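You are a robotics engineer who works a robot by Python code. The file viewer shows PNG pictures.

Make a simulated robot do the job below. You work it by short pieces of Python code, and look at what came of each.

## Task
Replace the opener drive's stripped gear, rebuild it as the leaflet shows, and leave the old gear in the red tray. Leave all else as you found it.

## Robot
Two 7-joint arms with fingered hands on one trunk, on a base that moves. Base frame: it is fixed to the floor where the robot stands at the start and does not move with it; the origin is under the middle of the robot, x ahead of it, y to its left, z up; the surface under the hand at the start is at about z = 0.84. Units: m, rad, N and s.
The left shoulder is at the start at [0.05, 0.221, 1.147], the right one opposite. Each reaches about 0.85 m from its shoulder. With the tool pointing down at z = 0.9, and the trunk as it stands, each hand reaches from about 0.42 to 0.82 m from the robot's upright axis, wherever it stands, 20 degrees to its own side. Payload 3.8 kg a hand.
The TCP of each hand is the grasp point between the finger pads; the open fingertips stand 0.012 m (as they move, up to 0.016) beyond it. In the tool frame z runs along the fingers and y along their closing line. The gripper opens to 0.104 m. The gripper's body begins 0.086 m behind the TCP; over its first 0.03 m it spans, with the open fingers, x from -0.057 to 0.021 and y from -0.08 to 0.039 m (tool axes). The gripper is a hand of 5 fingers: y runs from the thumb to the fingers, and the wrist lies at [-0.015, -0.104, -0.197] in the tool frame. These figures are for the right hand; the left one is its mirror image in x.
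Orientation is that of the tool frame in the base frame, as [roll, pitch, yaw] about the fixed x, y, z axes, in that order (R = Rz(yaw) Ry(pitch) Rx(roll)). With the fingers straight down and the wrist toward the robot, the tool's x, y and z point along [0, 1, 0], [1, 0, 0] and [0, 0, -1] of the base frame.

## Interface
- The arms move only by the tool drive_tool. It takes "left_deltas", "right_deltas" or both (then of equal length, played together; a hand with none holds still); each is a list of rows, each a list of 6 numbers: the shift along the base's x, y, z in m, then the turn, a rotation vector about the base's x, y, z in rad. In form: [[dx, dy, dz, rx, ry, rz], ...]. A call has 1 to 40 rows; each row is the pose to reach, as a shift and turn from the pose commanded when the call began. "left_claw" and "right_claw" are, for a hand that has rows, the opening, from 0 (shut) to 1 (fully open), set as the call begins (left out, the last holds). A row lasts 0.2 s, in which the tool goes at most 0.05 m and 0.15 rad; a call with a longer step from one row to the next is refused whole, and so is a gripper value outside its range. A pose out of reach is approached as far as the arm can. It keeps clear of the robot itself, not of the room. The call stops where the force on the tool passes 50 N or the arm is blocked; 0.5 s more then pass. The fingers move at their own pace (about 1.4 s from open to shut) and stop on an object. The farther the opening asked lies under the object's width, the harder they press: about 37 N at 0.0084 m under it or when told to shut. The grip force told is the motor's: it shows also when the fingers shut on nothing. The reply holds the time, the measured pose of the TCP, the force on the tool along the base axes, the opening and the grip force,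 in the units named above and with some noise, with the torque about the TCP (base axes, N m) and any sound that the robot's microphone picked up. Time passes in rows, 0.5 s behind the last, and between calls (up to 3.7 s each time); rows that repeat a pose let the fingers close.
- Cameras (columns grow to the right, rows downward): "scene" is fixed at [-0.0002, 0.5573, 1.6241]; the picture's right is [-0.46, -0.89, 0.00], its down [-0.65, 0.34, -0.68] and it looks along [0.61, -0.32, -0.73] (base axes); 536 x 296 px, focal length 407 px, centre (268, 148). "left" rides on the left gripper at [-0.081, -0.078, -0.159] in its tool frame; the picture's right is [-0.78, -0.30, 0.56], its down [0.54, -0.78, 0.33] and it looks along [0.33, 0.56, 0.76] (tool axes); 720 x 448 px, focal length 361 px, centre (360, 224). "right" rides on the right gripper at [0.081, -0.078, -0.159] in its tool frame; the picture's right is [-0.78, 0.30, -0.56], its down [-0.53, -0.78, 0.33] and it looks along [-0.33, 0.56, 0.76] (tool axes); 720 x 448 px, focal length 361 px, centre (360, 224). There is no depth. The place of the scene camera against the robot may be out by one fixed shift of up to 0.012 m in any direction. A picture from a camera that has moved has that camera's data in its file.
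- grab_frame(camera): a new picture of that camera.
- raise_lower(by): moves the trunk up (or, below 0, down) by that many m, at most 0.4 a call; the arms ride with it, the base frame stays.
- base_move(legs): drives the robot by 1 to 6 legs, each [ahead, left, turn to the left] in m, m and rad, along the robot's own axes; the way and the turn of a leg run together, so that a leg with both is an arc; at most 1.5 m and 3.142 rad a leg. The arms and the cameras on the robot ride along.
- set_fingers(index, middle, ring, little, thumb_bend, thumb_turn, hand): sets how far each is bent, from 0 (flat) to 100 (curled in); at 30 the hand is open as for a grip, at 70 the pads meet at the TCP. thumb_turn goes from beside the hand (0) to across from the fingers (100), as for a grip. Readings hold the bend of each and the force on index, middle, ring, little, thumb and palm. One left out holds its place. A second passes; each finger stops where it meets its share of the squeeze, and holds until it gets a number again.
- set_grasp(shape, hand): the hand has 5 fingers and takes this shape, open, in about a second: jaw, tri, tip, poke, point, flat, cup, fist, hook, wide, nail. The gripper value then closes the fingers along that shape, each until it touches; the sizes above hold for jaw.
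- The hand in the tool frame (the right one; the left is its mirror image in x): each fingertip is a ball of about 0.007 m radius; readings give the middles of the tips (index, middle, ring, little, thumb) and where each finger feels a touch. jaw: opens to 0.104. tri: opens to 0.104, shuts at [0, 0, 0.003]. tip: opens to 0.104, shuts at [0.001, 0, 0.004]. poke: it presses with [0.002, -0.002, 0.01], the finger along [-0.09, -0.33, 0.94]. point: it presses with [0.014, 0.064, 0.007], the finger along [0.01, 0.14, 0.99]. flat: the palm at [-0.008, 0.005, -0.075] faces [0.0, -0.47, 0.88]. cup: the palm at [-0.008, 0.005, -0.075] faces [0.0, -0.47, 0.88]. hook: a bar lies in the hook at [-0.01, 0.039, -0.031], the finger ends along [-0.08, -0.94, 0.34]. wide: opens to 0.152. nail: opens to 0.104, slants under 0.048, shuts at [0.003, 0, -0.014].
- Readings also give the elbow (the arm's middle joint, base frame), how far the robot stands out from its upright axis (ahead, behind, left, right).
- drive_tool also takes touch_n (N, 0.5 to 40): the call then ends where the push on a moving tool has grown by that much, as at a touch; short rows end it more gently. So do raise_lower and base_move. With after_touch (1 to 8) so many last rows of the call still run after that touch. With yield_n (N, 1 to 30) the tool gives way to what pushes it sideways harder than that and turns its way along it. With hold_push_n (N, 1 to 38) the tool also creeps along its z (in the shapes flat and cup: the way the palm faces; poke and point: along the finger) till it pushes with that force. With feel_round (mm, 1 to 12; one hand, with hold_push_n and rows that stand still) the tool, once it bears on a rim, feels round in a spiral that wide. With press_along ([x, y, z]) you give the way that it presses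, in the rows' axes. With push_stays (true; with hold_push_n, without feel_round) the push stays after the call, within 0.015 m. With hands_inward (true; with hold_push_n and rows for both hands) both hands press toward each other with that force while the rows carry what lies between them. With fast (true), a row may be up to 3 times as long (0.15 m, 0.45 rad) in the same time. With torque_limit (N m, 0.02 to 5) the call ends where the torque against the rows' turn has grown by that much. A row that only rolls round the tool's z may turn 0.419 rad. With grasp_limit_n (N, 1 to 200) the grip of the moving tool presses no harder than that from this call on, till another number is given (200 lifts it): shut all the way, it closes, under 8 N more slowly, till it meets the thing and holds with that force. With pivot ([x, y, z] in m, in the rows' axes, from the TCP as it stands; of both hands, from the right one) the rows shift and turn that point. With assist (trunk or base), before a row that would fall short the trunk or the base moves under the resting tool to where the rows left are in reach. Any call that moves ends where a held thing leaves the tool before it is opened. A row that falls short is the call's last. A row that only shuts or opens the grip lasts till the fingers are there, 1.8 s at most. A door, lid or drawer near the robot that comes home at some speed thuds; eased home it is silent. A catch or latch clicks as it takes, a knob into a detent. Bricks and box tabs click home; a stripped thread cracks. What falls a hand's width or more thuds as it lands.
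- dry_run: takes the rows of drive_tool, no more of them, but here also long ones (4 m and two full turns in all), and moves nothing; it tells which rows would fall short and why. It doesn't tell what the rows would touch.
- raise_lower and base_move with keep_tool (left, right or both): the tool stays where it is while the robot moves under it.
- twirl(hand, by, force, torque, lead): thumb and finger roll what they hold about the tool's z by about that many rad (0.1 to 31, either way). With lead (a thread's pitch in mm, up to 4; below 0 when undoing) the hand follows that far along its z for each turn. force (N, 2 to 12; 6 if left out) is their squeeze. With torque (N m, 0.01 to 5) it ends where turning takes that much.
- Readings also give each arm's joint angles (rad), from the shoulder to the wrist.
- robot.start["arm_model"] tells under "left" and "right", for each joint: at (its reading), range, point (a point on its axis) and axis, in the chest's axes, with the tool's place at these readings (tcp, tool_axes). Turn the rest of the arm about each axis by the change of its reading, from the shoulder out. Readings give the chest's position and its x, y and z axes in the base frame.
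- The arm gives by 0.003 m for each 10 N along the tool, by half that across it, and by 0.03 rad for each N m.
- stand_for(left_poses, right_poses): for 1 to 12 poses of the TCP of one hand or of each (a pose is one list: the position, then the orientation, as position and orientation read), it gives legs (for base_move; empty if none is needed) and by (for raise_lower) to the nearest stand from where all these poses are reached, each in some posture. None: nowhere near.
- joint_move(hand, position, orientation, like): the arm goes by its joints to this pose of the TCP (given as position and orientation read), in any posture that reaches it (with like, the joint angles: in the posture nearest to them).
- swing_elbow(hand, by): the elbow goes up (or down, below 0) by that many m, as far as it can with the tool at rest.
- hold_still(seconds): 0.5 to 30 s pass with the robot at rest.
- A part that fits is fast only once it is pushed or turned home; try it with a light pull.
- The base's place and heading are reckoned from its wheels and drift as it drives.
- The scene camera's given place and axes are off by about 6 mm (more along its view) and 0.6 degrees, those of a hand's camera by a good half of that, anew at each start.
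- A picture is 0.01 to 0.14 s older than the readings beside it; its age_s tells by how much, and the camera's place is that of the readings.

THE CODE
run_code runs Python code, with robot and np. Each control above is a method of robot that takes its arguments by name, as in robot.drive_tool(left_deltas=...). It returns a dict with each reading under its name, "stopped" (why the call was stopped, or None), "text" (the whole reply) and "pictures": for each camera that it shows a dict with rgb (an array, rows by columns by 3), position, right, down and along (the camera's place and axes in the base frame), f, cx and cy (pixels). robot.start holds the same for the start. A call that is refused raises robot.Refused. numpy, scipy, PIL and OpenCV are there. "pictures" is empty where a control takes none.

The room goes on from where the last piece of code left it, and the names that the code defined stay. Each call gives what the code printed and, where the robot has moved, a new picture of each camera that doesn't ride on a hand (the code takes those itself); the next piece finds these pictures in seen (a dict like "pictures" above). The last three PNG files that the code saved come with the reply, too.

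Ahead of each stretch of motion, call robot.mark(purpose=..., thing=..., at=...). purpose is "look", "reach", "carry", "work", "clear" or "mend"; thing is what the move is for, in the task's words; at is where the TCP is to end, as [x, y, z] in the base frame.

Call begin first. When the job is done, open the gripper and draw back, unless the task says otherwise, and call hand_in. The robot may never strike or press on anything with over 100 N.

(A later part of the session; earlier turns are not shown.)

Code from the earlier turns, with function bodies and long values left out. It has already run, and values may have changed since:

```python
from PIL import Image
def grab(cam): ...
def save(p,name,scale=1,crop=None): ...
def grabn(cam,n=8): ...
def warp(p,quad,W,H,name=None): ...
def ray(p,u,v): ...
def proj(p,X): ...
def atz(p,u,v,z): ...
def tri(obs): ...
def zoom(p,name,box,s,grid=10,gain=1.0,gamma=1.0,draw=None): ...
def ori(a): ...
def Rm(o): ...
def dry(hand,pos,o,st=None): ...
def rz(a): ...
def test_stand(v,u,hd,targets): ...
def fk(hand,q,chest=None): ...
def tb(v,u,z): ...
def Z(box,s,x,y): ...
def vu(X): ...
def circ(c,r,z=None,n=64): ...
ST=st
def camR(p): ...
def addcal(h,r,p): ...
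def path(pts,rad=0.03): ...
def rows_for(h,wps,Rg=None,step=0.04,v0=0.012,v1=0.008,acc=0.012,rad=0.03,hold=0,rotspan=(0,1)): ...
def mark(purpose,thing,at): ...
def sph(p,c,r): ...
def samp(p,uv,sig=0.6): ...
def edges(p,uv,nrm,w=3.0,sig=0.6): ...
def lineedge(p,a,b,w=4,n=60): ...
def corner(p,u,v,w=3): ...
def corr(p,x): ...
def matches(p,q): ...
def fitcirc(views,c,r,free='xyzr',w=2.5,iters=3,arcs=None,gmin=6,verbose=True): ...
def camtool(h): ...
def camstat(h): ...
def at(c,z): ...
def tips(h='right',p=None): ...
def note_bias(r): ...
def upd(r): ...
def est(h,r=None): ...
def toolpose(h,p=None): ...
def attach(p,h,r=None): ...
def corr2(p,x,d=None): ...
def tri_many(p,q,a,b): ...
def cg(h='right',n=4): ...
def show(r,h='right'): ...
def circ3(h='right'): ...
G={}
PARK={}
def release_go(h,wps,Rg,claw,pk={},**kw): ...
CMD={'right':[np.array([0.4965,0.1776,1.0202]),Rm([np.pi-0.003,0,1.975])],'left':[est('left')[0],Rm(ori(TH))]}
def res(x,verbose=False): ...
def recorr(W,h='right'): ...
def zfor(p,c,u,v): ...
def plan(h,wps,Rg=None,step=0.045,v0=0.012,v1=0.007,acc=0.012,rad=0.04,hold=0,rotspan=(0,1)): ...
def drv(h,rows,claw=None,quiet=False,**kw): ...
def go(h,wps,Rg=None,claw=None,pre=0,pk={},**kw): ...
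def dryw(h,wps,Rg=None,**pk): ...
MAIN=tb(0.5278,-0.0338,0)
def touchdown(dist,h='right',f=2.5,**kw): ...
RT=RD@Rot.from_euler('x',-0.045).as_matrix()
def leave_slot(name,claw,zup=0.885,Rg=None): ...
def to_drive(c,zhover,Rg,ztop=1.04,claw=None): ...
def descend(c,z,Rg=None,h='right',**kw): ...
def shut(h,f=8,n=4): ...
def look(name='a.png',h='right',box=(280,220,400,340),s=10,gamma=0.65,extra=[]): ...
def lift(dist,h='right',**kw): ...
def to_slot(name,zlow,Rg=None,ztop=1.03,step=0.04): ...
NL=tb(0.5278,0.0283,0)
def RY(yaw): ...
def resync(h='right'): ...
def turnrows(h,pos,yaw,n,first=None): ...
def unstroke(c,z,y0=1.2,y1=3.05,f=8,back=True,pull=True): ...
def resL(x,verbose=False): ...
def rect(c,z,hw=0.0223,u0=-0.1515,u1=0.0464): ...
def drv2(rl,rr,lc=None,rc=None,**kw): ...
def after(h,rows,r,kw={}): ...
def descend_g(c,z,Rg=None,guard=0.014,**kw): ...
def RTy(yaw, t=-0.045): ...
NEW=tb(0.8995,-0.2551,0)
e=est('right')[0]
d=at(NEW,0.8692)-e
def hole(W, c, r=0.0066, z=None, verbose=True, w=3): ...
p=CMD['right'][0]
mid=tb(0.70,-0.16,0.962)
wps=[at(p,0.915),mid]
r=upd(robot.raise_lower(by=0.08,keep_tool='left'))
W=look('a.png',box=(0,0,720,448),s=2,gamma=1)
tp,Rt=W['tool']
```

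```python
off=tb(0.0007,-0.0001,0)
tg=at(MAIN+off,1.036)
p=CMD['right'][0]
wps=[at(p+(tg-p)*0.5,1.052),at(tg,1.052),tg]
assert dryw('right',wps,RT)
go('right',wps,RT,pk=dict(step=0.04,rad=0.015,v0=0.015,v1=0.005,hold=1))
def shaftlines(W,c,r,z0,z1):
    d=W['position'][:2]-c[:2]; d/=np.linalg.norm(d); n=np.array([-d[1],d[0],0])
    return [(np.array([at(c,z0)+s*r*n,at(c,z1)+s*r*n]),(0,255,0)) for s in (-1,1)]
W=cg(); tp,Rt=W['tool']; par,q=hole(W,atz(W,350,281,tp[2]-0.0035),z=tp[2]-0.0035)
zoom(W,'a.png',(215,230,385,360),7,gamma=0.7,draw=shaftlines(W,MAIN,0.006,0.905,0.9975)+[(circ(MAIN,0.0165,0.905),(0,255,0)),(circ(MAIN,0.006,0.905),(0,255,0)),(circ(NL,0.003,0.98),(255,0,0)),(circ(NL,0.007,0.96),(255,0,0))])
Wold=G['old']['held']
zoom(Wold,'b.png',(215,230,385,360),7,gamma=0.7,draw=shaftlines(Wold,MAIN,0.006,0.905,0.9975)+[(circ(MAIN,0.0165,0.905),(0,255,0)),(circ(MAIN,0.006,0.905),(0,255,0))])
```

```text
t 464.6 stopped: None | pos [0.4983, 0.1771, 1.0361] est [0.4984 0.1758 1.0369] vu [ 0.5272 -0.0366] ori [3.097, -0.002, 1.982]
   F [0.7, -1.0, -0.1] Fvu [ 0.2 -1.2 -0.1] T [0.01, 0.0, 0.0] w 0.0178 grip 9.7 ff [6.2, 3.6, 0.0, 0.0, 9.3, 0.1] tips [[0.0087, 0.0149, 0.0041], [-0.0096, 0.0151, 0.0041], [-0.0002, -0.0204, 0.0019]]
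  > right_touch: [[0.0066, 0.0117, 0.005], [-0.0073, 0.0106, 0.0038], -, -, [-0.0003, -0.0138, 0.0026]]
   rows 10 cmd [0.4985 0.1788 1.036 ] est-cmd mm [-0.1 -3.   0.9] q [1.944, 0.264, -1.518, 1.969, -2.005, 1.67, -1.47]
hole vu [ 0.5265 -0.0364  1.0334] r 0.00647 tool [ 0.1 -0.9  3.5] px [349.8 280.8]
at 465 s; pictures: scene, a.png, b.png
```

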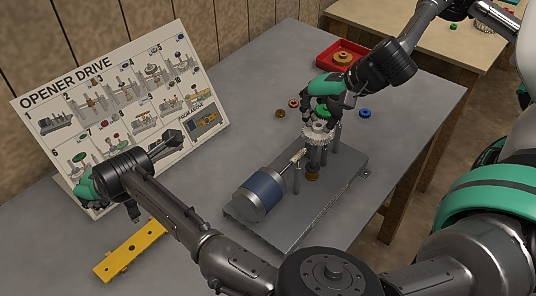

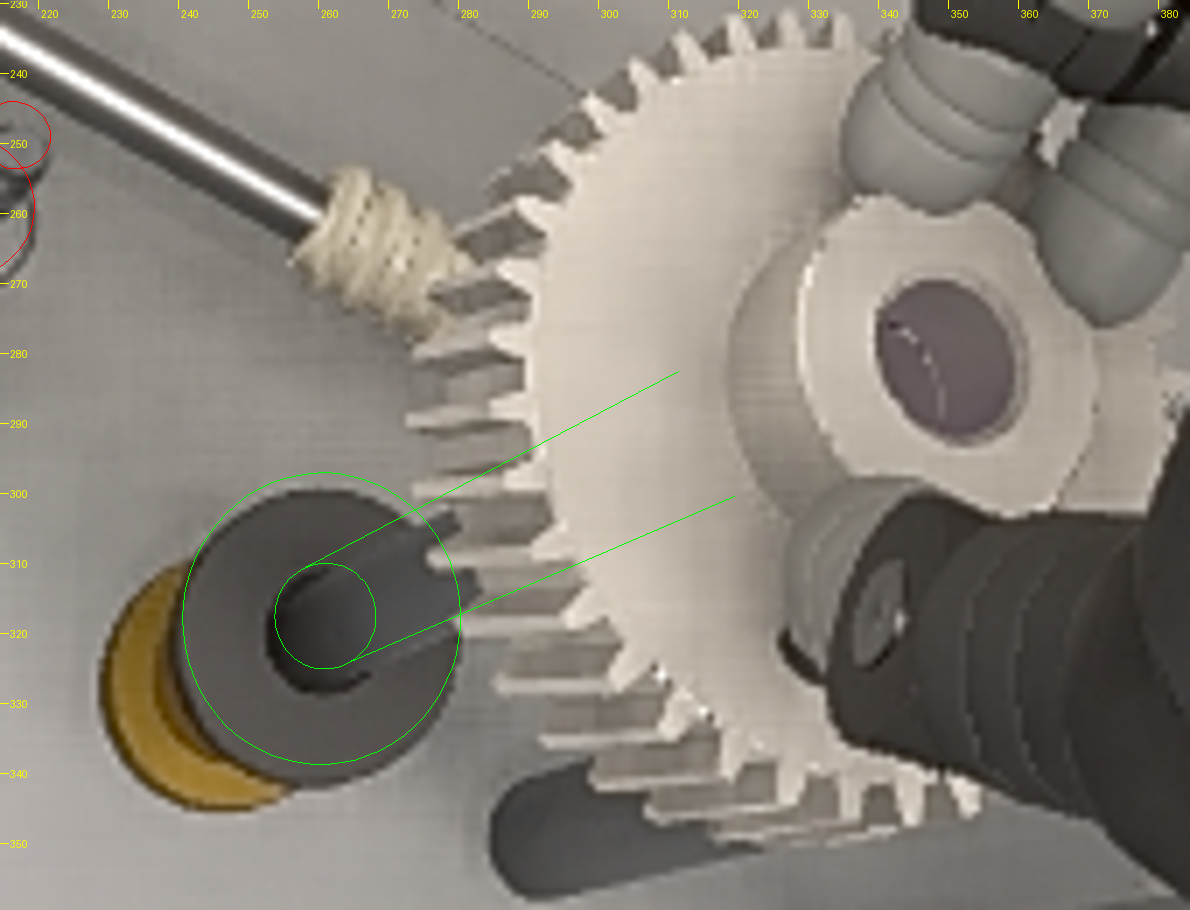

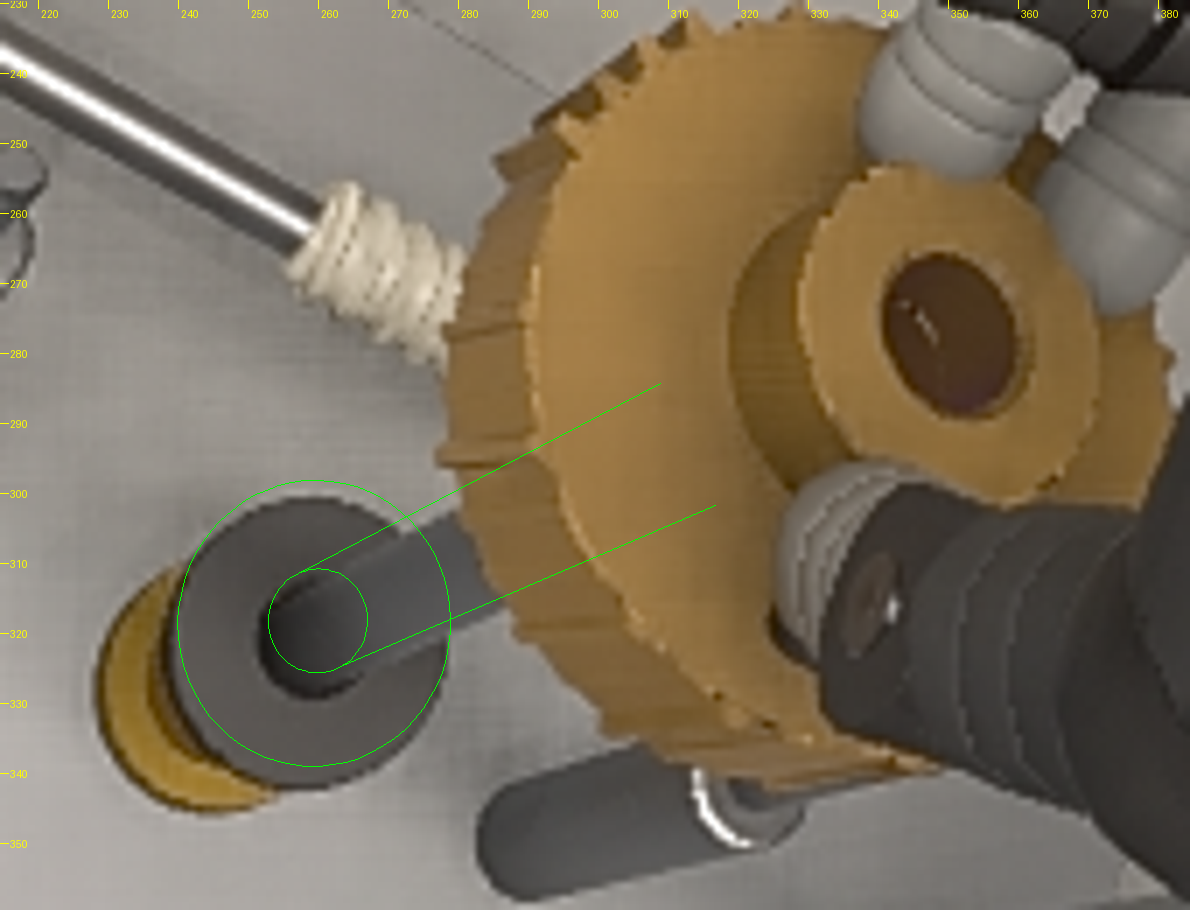

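```python
d=tb(0.0003,0.0021,-0.006)
r=drv('right',[d*0.6,d])
W=cg(); tp,Rt=W['tool']; par,q=hole(W,atz(W,350,281,tp[2]-0.0035),z=tp[2]-0.0035)
zoom(W,'a.png',(215,230,385,360),7,gamma=0.7,draw=shaftlines(W,MAIN,0.006,0.905,0.9975)+[(circ(MAIN,0.0165,0.905),(0,255,0)),(circ(MAIN,0.006,0.905),(0,255,0))])
err=vu(par[:3]-MAIN)[:2]-np.array([-0.001,-0.0007]); print('err',err)
if np.linalg.norm(err)<0.0012:
    c=-tb(err[0],err[1],0)*0.7
    r=drv('right',[c+[0,0,-0.003],c+[0,0,-0.006],c+[0,0,-0.010],c+[0,0,-0.015],c+[0,0,-0.02]],touch_n=4)
    W=look('b.png',box=(250,200,410,350),s=7,gamma=1)
```

```text
t 465.5 stopped: None | pos [0.4974, 0.179, 1.0311] est [0.4976 0.1775 1.0309] vu [ 0.5271 -0.0347] ori [3.097, -0.002, 1.982]
   F [0.3, -0.2, -0.9] Fvu [ 0.2 -0.3 -0.9] T [0.01, -0.04, -0.03] w 0.0178 grip 10.0 ff [6.2, 3.6, 0.0, 0.1, 9.3, 0.0] tips [[0.0087, 0.0149, 0.0041], [-0.0096, 0.0151, 0.0041], [-0.0002, -0.0204, 0.0019]]
  > right_touch: [[0.0059, 0.0114, 0.0035], [-0.0072, 0.0107, 0.0042], -, -, [0.0001, -0.0145, 0.0029]]
   rows 2 cmd [0.4979 0.1808 1.03  ] est-cmd mm [-0.4 -3.4  0.9] q [1.937, 0.257, -1.529, 1.967, -2.014, 1.665, -1.463]
hole vu [ 0.5264 -0.0346  1.0274] r 0.00646 tool [ 0.1 -0.9  3.5] px [349.8 280.8]
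err [-0.0004 -0.0001]
t 466.9 stopped: None | pos [0.4983, 0.1797, 1.0102] est [0.4989 0.1784 1.0111] vu [ 0.5287 -0.0344] ori [3.098, -0.004, 1.979]
   F [-0.4, 0.2, -0.1] Fvu [-0.3  0.3 -0.1] T [0.02, -0.03, 0.01] w 0.0178 grip 10.3 ff [6.2, 3.6, 0.0, 0.0, 9.5, 0.0] tips [[0.0087, 0.0149, 0.0041], [-0.0096, 0.0151, 0.0041], [-0.0002, -0.0204, 0.0019]]
  > right_touch: [[0.0066, 0.0122, 0.0036], [-0.0073, 0.0101, 0.0033], -, -, [0.0003, -0.0141, 0.0021]]
   rows 5 cmd [0.4982 0.181  1.01  ] est-cmd mm [ 0.7 -2.6  1.1] q [1.911, 0.257, -1.566, 1.977, -2.054, 1.642, -1.438]
at 467 s; pictures: scene, a.png, b.png
```

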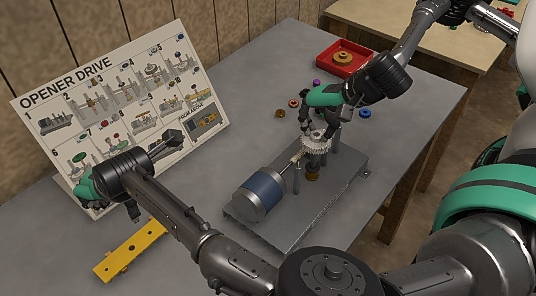

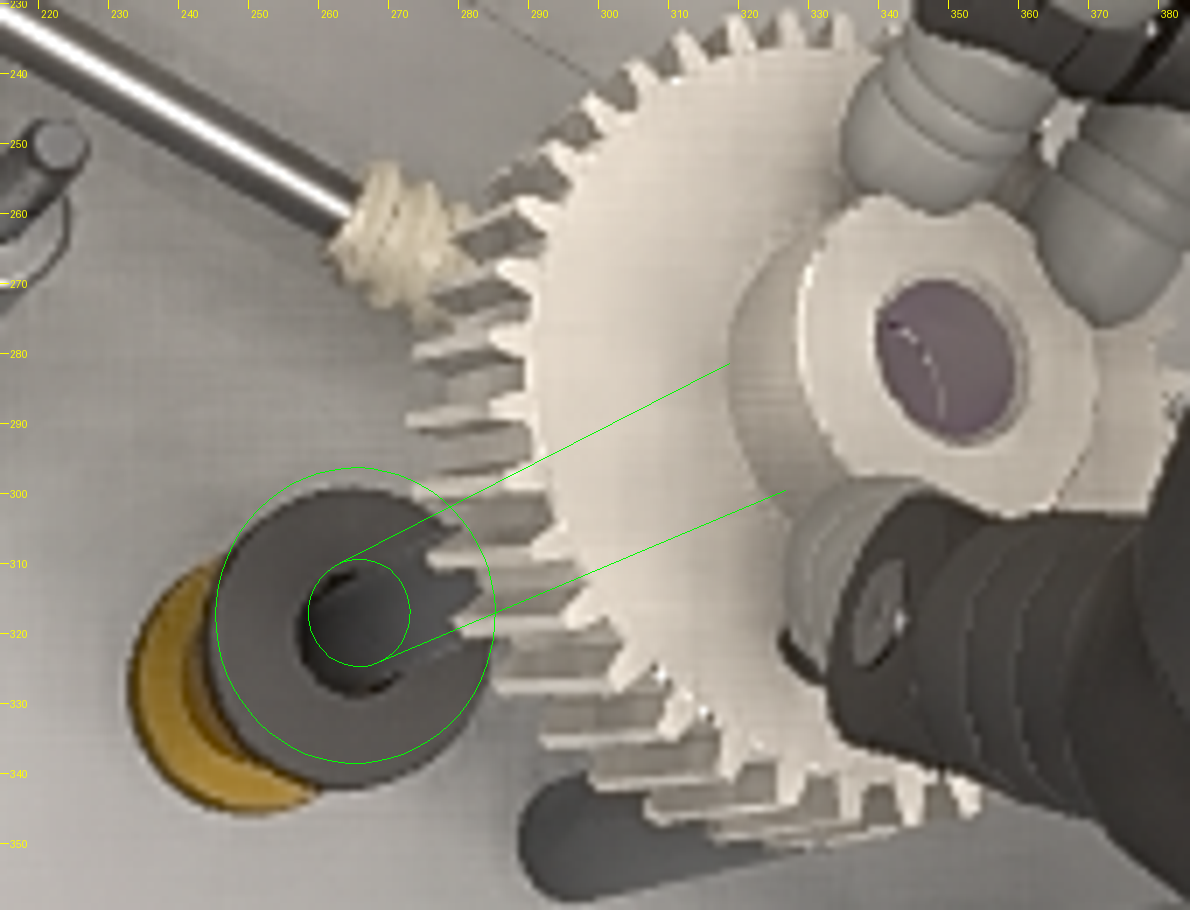

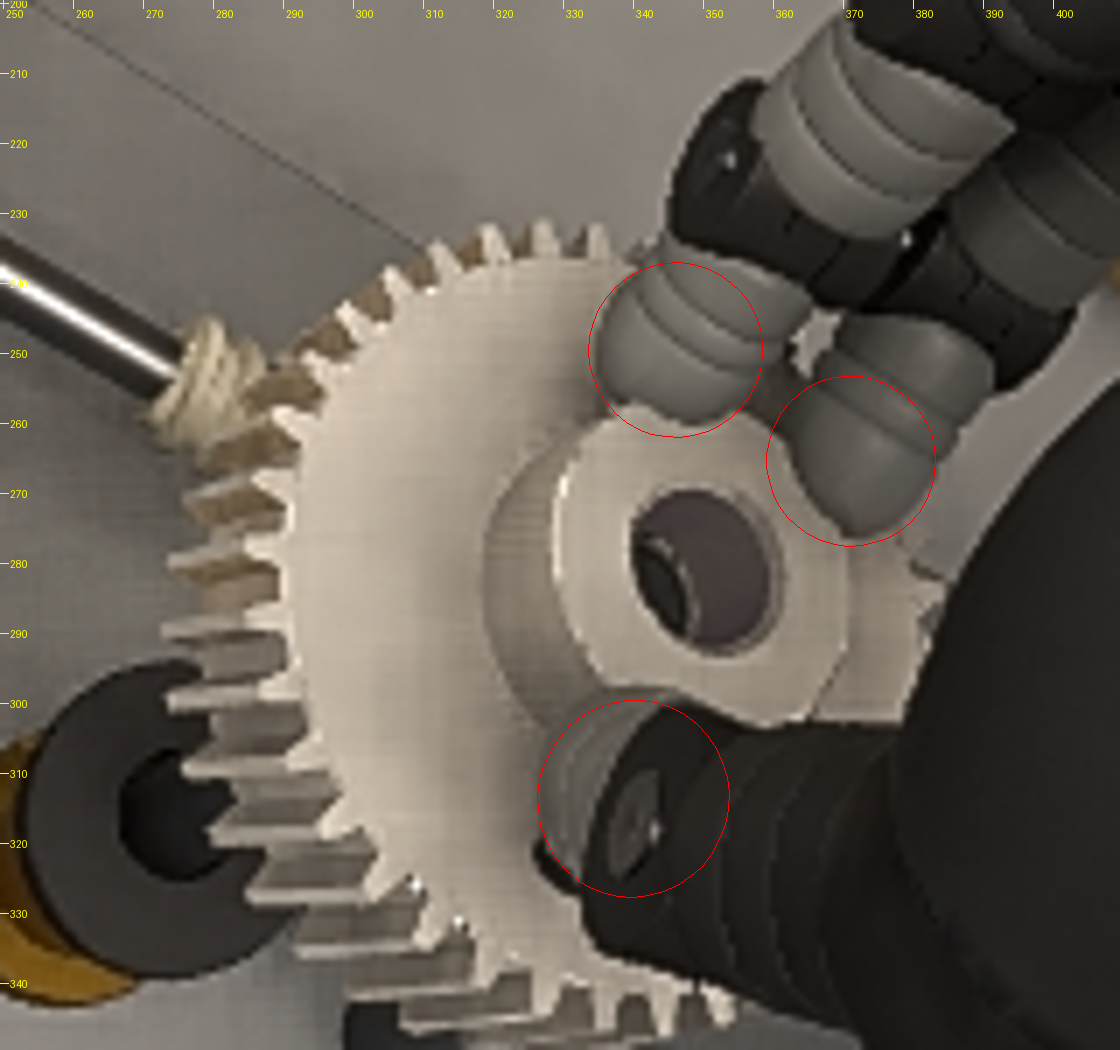

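```python
def slide(zs,tgt,h='right',f=5,gain=0.8,drift=np.zeros(3)):
    # lower along a shaft in stretches; keep the estimated TCP over tgt and shed side force
    for z in zs:
        e=est(h)[0]; F=np.array(ST[h+'_force']); c=(at(tgt,0)-at(e,0))*gain
        Fl=np.array([F[0],F[1],0]); 
        if np.linalg.norm(Fl)>2: c=c*0.3+Fl*0.00025
        dz=z-e[2]; n=max(2,int(np.ceil(abs(dz)/0.005)))
        rows=[c*min(1,(i+1)/2)+(drift*abs(dz)+[0,0,dz])*(i+1)/n for i in range(n)]
        r=drv(h,rows,touch_n=f,quiet=True); e=est(h)[0]
        print('t',r['t'],vu(e),'F',vu(np.array(r[h+'_force'])).round(1),'T',r[h+'_ft_torque'],'ff',r[h+'_finger forces'],'err',((e-CMD[h][0])*1000).round(1),'STOP' if r['stopped'] else '',[l for l in r['text'].split('\n') if l.startswith('heard')])
        if r['stopped']: break
    return r
tgt=MAIN+tb(0.0007,-0.0003,0)
r=slide([0.98,0.952,0.930],tgt,drift=np.array([0,-0.015,0]))
W=look('a.png',box=(230,170,430,370),s=5,gamma=1)
```

```text
t 468.7 [ 0.5273 -0.0337  0.9801] F [-0.7  0.5 -0.5] T [0.0, 0.02, -0.01] ff [6.1, 3.7, 0.0, 0.1, 10.2, 0.0] err [-0.6 -2.2  1.2]  []
t 470.3 [ 0.5298 -0.0355  0.9524] F [-2.1  1.1  0.3] T [0.0, 0.03, -0.01] ff [6.3, 2.8, 0.0, 0.1, 10.9, 0.0] err [ 1.4 -2.5  1.6]  []
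t 472.2 [ 0.529  -0.035   0.9333] F [-0.8 -0.5  0.8] T [-0.03, -0.02, 0.02] ff [6.8, 3.3, 0.1, 0.1, 9.8, 0.1] err [ 1.5 -2.3 -0. ] STOP []
at 472 s; pictures: scene, a.png
```

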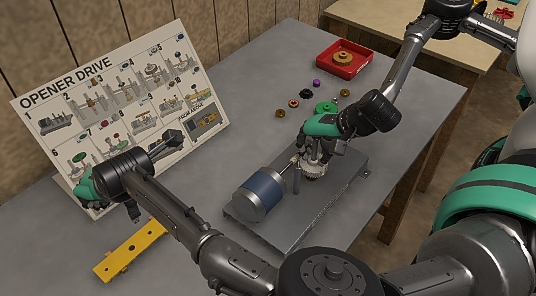

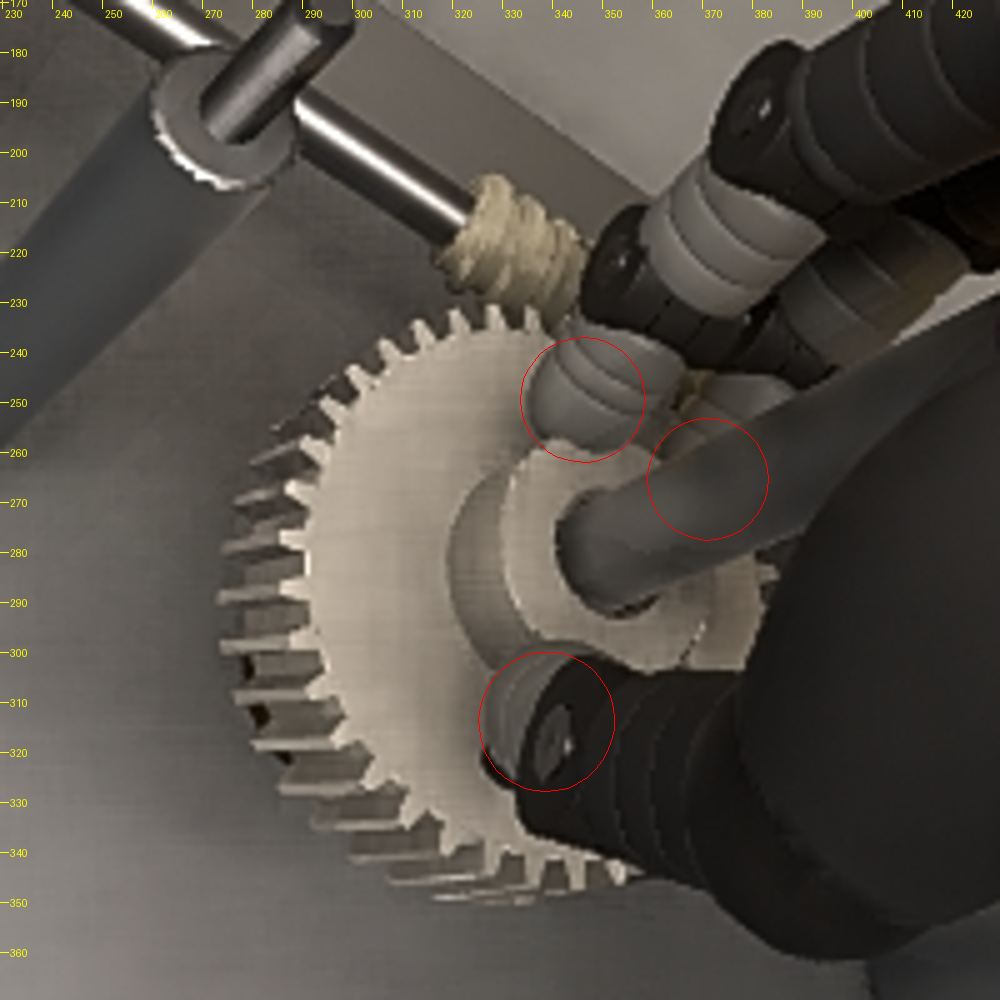

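```python
G['new']['seated']=W
BZ=0.841
H={'blue':0.0115,'grey':0.015,'red':0.0115,'green':0.0115+0.015,'nutL':0.009,'nutR':0.009,'bearing':0.009,'sprocket':0.013}
RB={'blue':0.0065,'grey':0.0065,'red':0.0045,'green':0.0045,'nutL':0.003,'nutR':0.003,'bearing':0.0065,'sprocket':0.0065}
ims=[]; POS={}
for k in H:
    V_=PARK[k]['W2']; c=PARK[k]['p']
    par=fitcirc([V_],at(c,BZ+H[k]),RB[k],free='xyr',w=4,verbose=False); POS[k]=par[:3]
    print(k,'park',vu(c),'fit',vu(par[:3]),round(par[3],4))
    u0,v0=proj(V_,par[:3]).astype(int)
    zoom(V_,'t.png',(u0-35,v0-35,u0+35,v0+35),5,gamma=0.7,draw=[(circ(par[:3],par[3]),(255,0,0))]); ims.append(Image.open('t.png').copy())
M=Image.new('RGB',(1400,700))
for i,im in enumerate(ims): M.paste(im,((i%4)*350,(i//4)*350))
M.save('a.png')
```

```text
blue park [ 0.5506 -0.3294  0.8525] fit [ 0.5488 -0.3303  0.8525] 0.0064
grey park [ 0.6413 -0.3206  0.8541] fit [ 0.6405 -0.318   0.856 ] 0.007
red park [ 0.6401 -0.2694  0.8527] fit [ 0.6378 -0.2685  0.8525] 0.0044
green park [ 0.6379 -0.2698  0.8583] fit [ 0.6372 -0.2681  0.8675] 0.0043
nutL park [ 0.7308 -0.1793  0.8554] fit [ 0.7272 -0.1775  0.85  ] 0.0049
nutR park [ 0.6408 -0.3691  0.8531] fit [ 0.6407 -0.3712  0.85  ] 0.0036
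bearing park [ 0.7295 -0.2411  0.8533] fit [ 0.7296 -0.2387  0.85  ] 0.009
sprocket park [ 0.7298 -0.3002  0.8566] fit [ 0.7289 -0.3015  0.854 ] 0.0066
at 472 s; pictures: t.png, a.png
```

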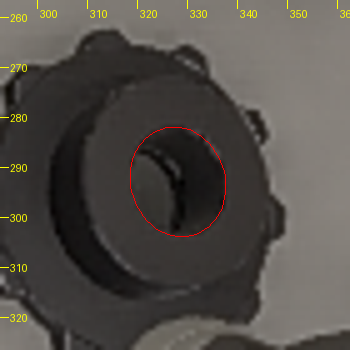

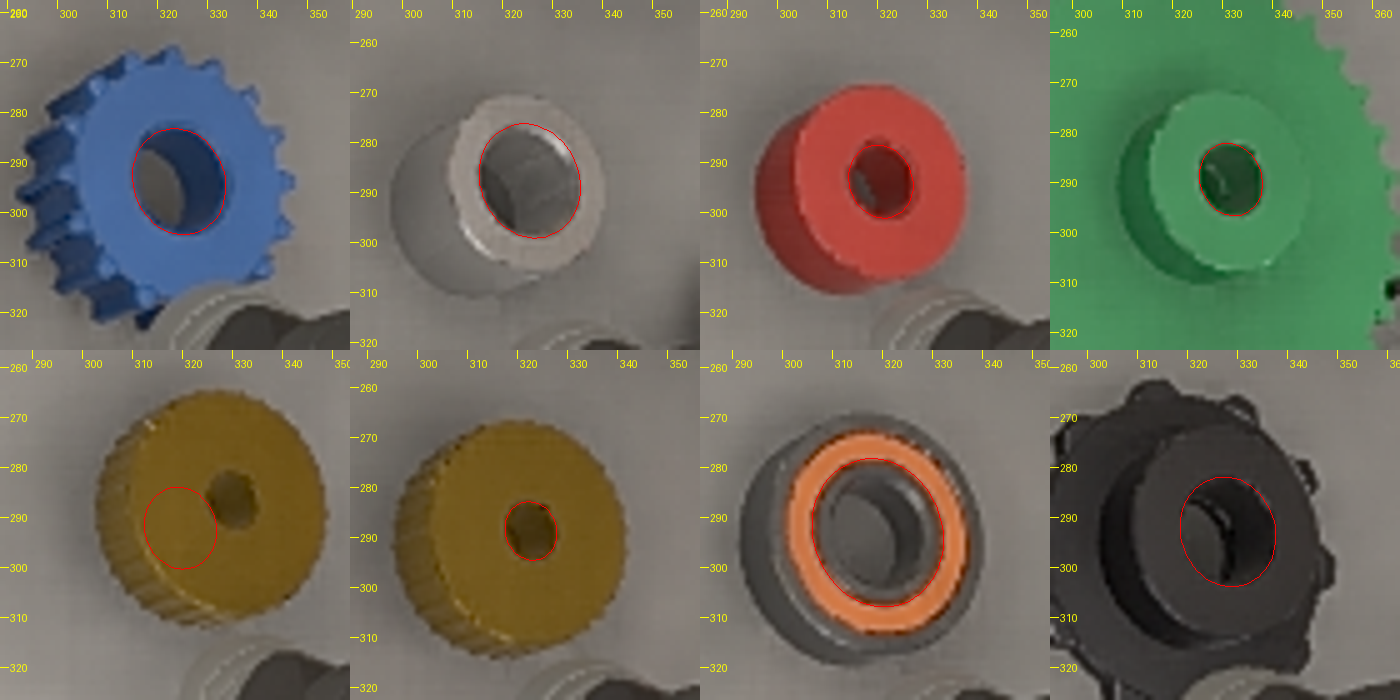

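```python
POS['nutL']=atz(PARK['nutL']['W2'],330,286.5,0.85); print(vu(POS['nutL']))
def from_drive(name,claw,zlow,Rg=RT,ztop=1.022,claw0=None,thing=None,zmid=None):
    # let go, rise off the shaft, swing over to the parked part
    p=CMD['right'][0]; c=POS[name]
    mark('clear',thing or name,at(p,ztop))
    go('right',[at(p,ztop-0.008)],claw=claw0 or claw,pre=1,quiet=True,pk=dict(v0=0.008,step=0.035,v1=0.03))
    Wa=cg()
    return Wa
def to_part(name,claw,zlow,zgrip,Rg=RT,ztop=1.025,thing=None):
    p=CMD['right'][0]; c=POS[name]
    mark('reach',thing or name,at(c,zgrip))
    wps=[at(p+(c-p)*0.1,ztop),at(p+(c-p)*0.55,ztop-0.01),at(c,0.93),at(c,zlow)]
    assert dryw('right',wps,Rg)
    return go('right',wps,Rg,claw=claw,pk=dict(step=0.045,rad=0.04,v0=0.025,v1=0.006))
Wa=from_drive('blue',0.40,0.878,thing='new gear')
zoom(Wa,'a.png',(200,220,380,380),6,gamma=0.8,draw=[(circ(MAIN,0.0136,0.931),(255,0,0)),(circ(MAIN,0.031,0.920),(255,0,0))])
to_part('blue',0.47,0.878,0.8535,thing='blue pinion')
W=look('b.png',box=(270,220,400,350),s=8,gamma=0.8,extra=[(circ(POS['blue'],0.0065),(0,255,0))])
par,q=hole(W,POS['blue'],z=0.8525)
```

```text
[ 0.7338 -0.1824  0.85  ]
t 477.8 stopped: None | pos [0.6346, -0.0863, 0.8775] est [ 0.635  -0.087   0.8774] vu [ 0.5483 -0.332 ] ori [3.093, 0.005, 1.981]
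   F [-0.5, -0.4, 0.0] Fvu [-0.6 -0.2  0. ] T [-0.03, 0.02, 0.01] w 0.0472 grip 0.0 ff [0.1, 0.0, 0.0, 0.0, 0.0, 0.1] tips [[0.0087, 0.031, 0.0036], [-0.0092, 0.0324, 0.0028], [0.0002, -0.0322, 0.0033]]
   rows 11 cmd [ 0.6348 -0.0852  0.878 ] est-cmd mm [ 0.2 -1.8 -0.6] q [1.618, 1.337, -1.759, 2.356, -2.454, 1.1, -1.88]
hole vu [ 0.5496 -0.3299  0.8525] r 0.00644 tool [ 2.2  0.1 24.9] px [328.2 285.3]
at 478 s; pictures: scene, a.png, b.png
```

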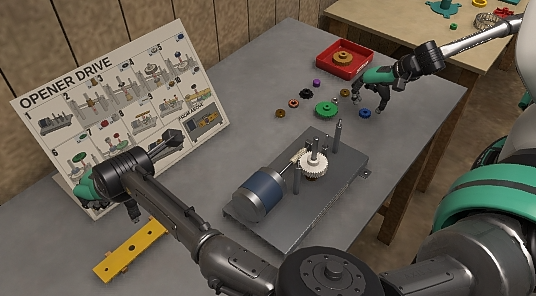

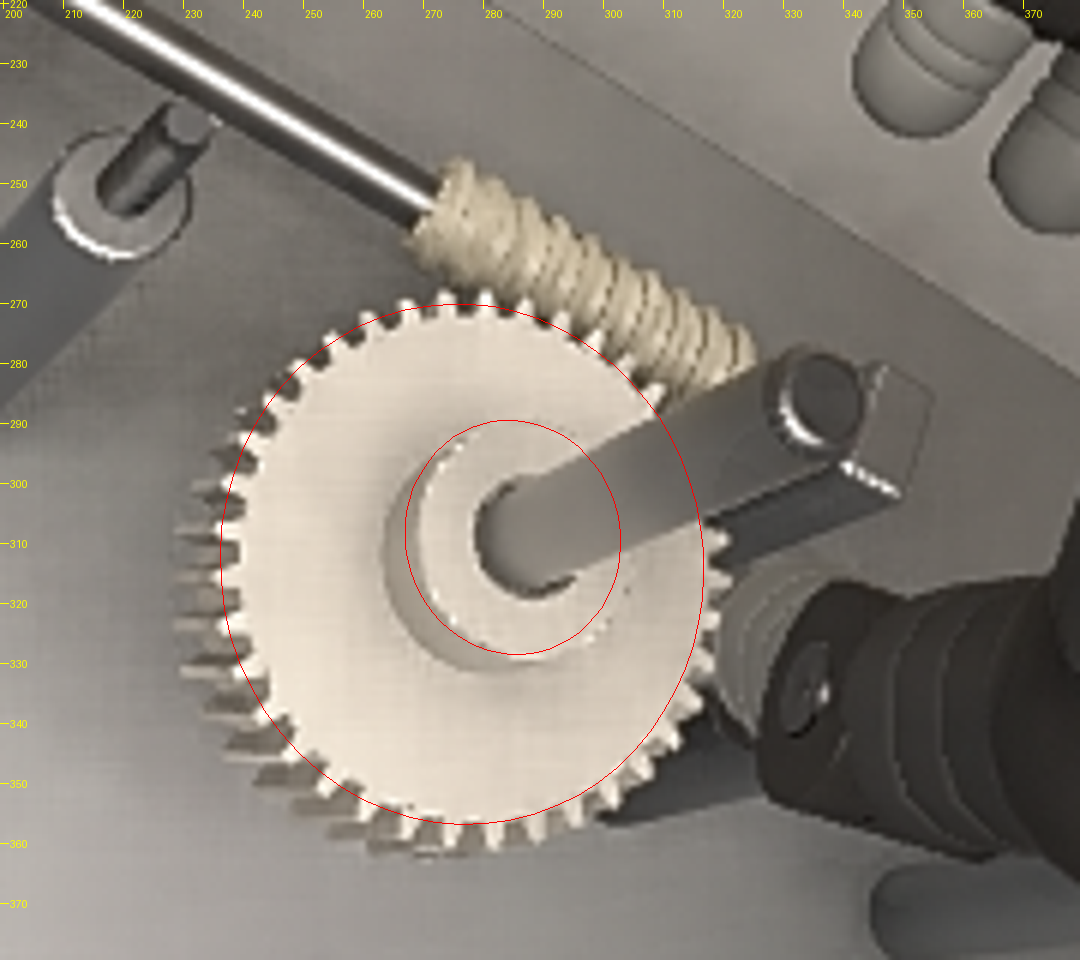

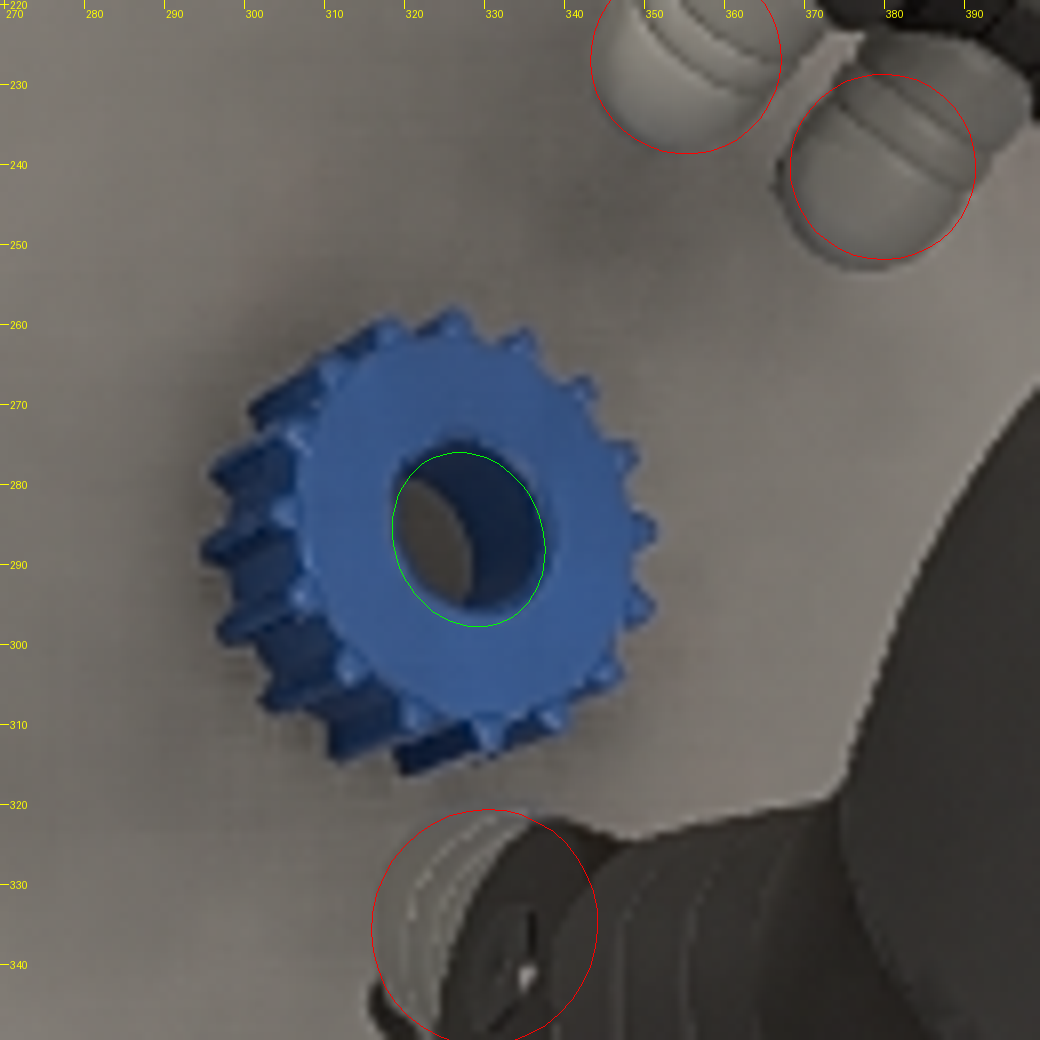

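```python
def grip_at(c,z,f,n=4,touch=4,h='right',gain=0.9):
    e=est(h)[0]; d=at(c,z)-e; d[:2]*=gain
    L=abs(d[2]); n1=max(2,int(np.ceil(L/0.005)))
    if L>0.016:
        d1=np.array([d[0],d[1],d[2]+0.009]); drv(h,[d1*0.55,d1],quiet=True)
        e=est(h)[0]; d=at(c,z)-e; d[:2]*=0.5; n1=2
    r=drv(h,[d*min(1,(i+1)/n1) for i in range(n1)],touch_n=touch,quiet=True)
    print('down',vu(est(h)[0]),r['stopped'],r[h+'_force'])
    r=drv(h,[[0,0,0]]*n,claw=0.0,grasp_limit_n=f,quiet=True)
    print('grip t',r['t'],vu(est(h)[0]),'ff',r[h+'_finger forces'],'w',r[h+'_width'],'F',r.get(h+'_mean force'),'touch',r.get(h+'_touch'))
    return r
c=par[:3]+tb(0.0005,0,0)
r=grip_at(c,0.8535,7)
W=look('a.png',box=(290,220,400,340),s=8,gamma=0.8); tp,Rt=W['tool']
par,q=hole(W,atz(W,350,277,0.8525),z=0.8525,w=4)
G['blue2']={'p':tp,'W':W,'q':q}
```

```text
down [ 0.5501 -0.3286  0.8542] None [-0.9, -0.2, 1.0]
grip t 481.6 [ 0.5503 -0.3293  0.8537] ff [2.7, 3.1, 0.1, 0.0, 5.7, 0.0] w 0.0207 F [-0.32, -0.04, 0.93] touch [[0.0073, 0.011, 0.0041], [-0.0065, 0.0129, 0.004], None, None, [-0.0006, -0.0148, 0.0043]]
hole vu [ 0.5493 -0.3299  0.8525] r 0.00641 tool [-0.7 -1.1  1.2] px [353.1 281.1]
at 482 s; pictures: scene, a.png
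```

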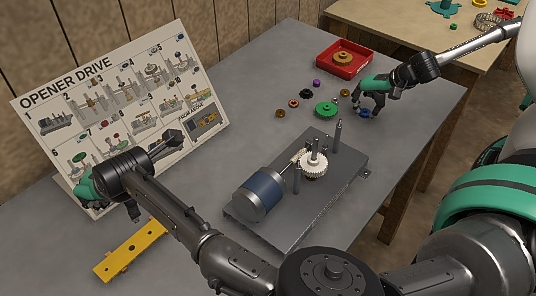

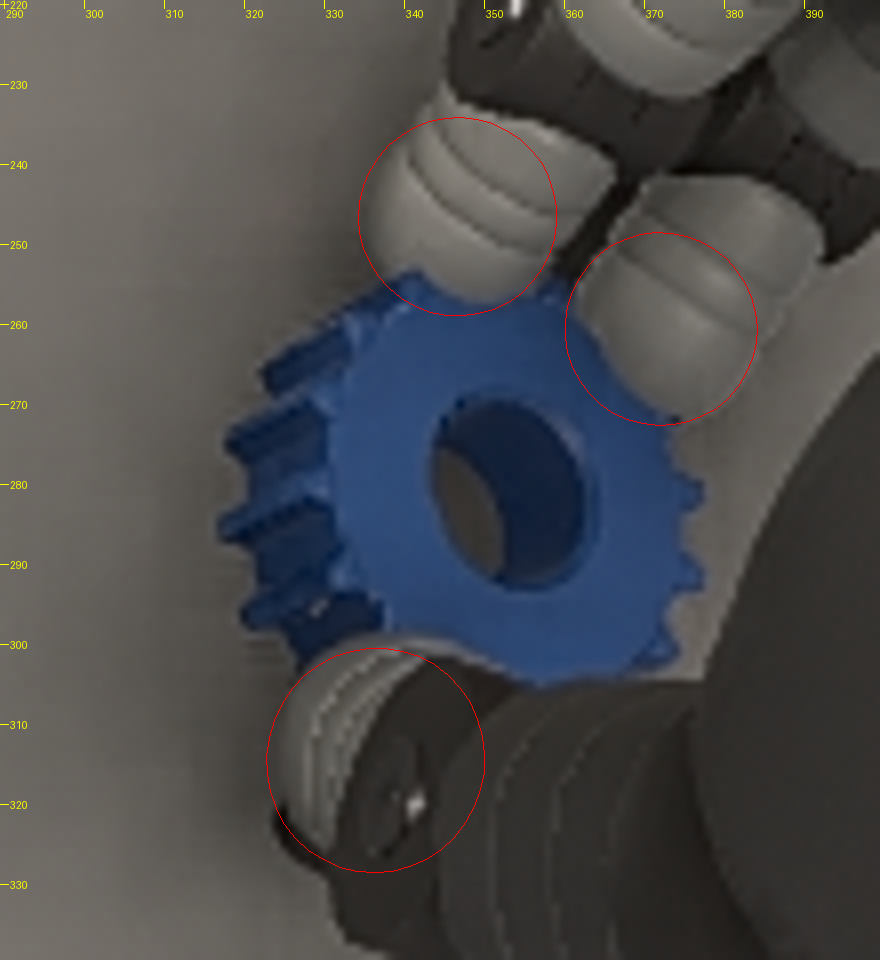

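```python
def to_shaft(c,q,zh,Rg=RT,ztop=1.035,bias=np.array([0.0005,0.0015,0])):
    p=CMD['right'][0]; tg=at(c,0)-at(Rg@q,0)+bias
    wps=[at(p,0.93),at(tg+(p-tg)*0.5,ztop),at(tg,ztop+0.004),at(tg,zh)]
    assert dryw('right',wps,Rg)
    return go('right',wps,Rg,pk=dict(step=0.045,rad=0.04,v0=0.006,v1=0.005,hold=1),quiet=True)
def inhand(q,r,name=None,c=None,rs=0.006,ztop=0.9975,zlow=0.94,w=3,box=(270,220,400,350),s=8,gamma=0.7):
    W=cg(); tp,Rt=W['tool']; X=tp+Rt@q
    par,q2=hole(W,X,r=r,z=X[2],w=w)
    if name: zoom(W,name,box,s,gamma=gamma,draw=[(circ(par[:3],par[3]),(255,0,0))]+(shaftlines(W,c,rs,zlow,ztop)+[(circ(c,rs,ztop),(0,255,0))] if c is not None else []))
    print('   TCP',vu(tp),'err',((tp-CMD['right'][0])*1000).round(1),'ff',ST['right_finger forces'], 'hole-c',(vu(par[:3]-c)[:2]*1000).round(1) if c is not None else '')
    return W,par,q2
MT=MAIN+tb(0,-0.0003,0)
mark('carry','blue pinion',at(MAIN,0.944))
to_shaft(MT,q,1.019)
W,par,q=inhand(q,0.0065,'a.png',MT)
```

```text
hole vu [ 0.5313 -0.0351  1.0161] r 0.00632 tool [-0.6 -1.   1.2] px [353.2 280.8]
   TCP [ 0.5322 -0.0344  1.0173] err [ 2.9 -1.1 -1.7] ff [3.3, 4.2, 0.0, 0.0, 7.0, 0.0] hole-c [ 3.5 -1. ]
at 485 s; pictures: scene, a.png
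```

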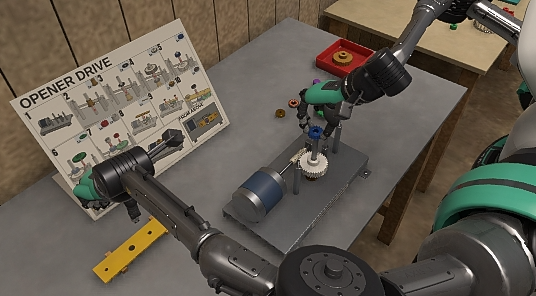

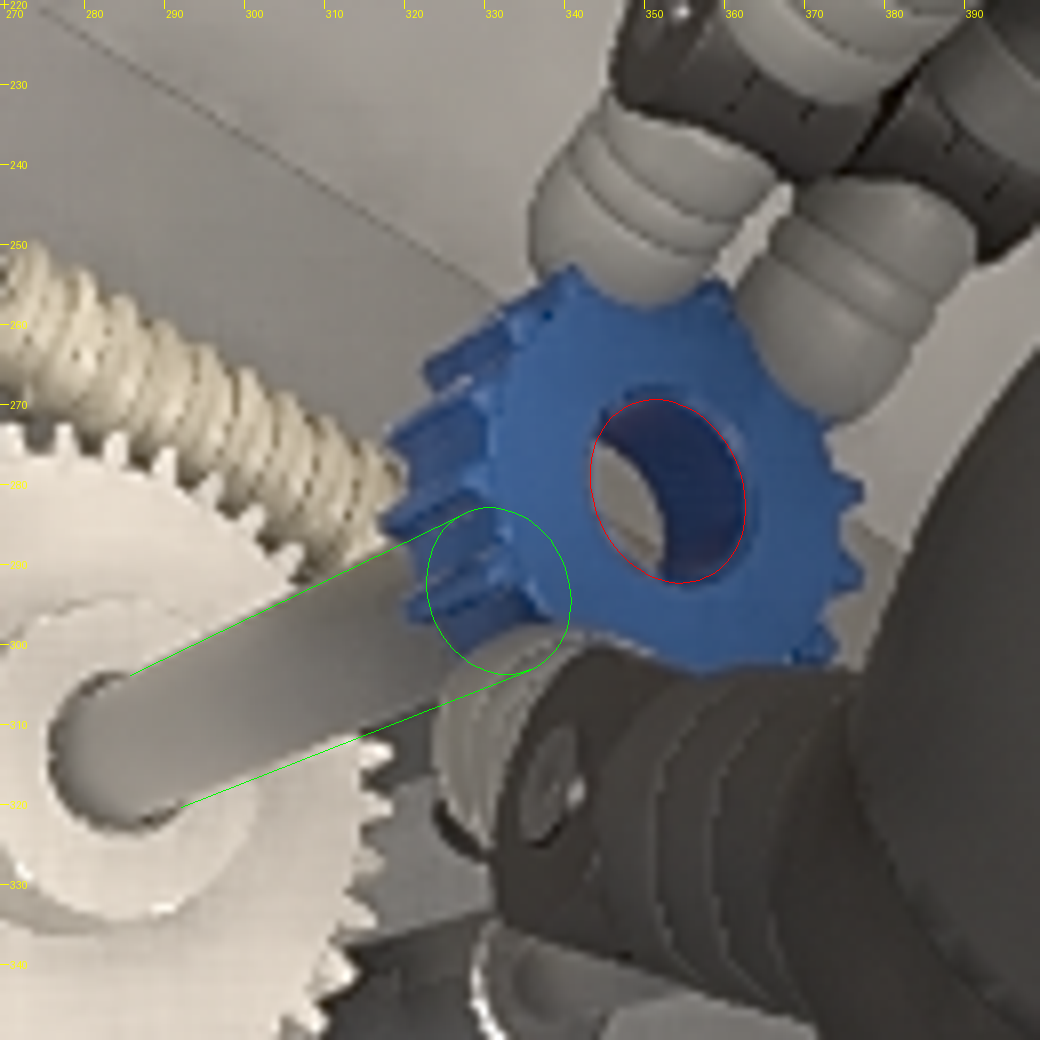

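```python
def align(c,q,r,dzs=(-0.002,-0.001),tol=0.0008,par=None,**kw):
    for dz in dzs:
        e=at(par[:3]-c,0)
        if np.linalg.norm(e)<tol: break
        d=-e+[0,0,dz]; drv('right',[d,d],quiet=True)
        W,par,q=inhand(q,r,'a.png',c,**kw)
    return par,q
par,q=align(MT,q,0.0065,par=par)
e=at(par[:3]-MT,0)
if np.linalg.norm(e)<0.0013:
    c=-e*0.7
    r=drv('right',[c+[0,0,-0.003],c+[0,0,-0.006],c+[0,0,-0.010],c+[0,0,-0.015],c+[0,0,-0.02]],touch_n=3)
    W=look('b.png',box=(290,220,400,340),s=8,gamma=0.8)
```

```text
hole vu [ 0.5268 -0.0333  1.0145] r 0.00636 tool [-0.6 -1.   1.2] px [353.1 280.8]
   TCP [ 0.5277 -0.0327  1.0157] err [ 1.7 -0.8 -1.3] ff [3.3, 4.2, 0.0, 0.1, 7.0, 0.1] hole-c [-1.   0.8]
hole vu [ 0.5276 -0.0339  1.0139] r 0.00635 tool [-0.7 -1.   1.2] px [353.2 280.9]
   TCP [ 0.5286 -0.0333  1.0152] err [ 1.5 -0.7 -0.8] ff [3.3, 4.2, 0.1, 0.1, 7.0, 0.0] hole-c [-0.2  0.2]
t 487.1 stopped: None | pos [0.4973, 0.1782, 0.9956] est [0.4985 0.1789 0.9958] vu [ 0.5285 -0.0338] ori [3.096, 0.003, 1.978]
   F [1.1, 0.1, -0.4] Fvu [ 1.  -0.3 -0.4] T [0.01, 0.01, -0.01] w 0.0193 grip 6.8 ff [3.6, 3.9, 0.0, 0.0, 7.2, 0.0] tips [[0.009, 0.0167, 0.004], [-0.0091, 0.018, 0.0038], [0.0006, -0.0203, 0.003]]
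  > right_touch: [[0.0077, 0.012, 0.0049], [-0.0072, 0.0132, 0.0038], -, -, [-0.0006, -0.0137, 0.0038]]
   rows 5 cmd [0.497 0.18  0.996] est-cmd mm [ 1.5 -1.2 -0.2] q [1.899, 0.248, -1.611, 1.984, -2.082, 1.62, -1.41]
at 487 s; pictures: scene, a.png, b.png
```

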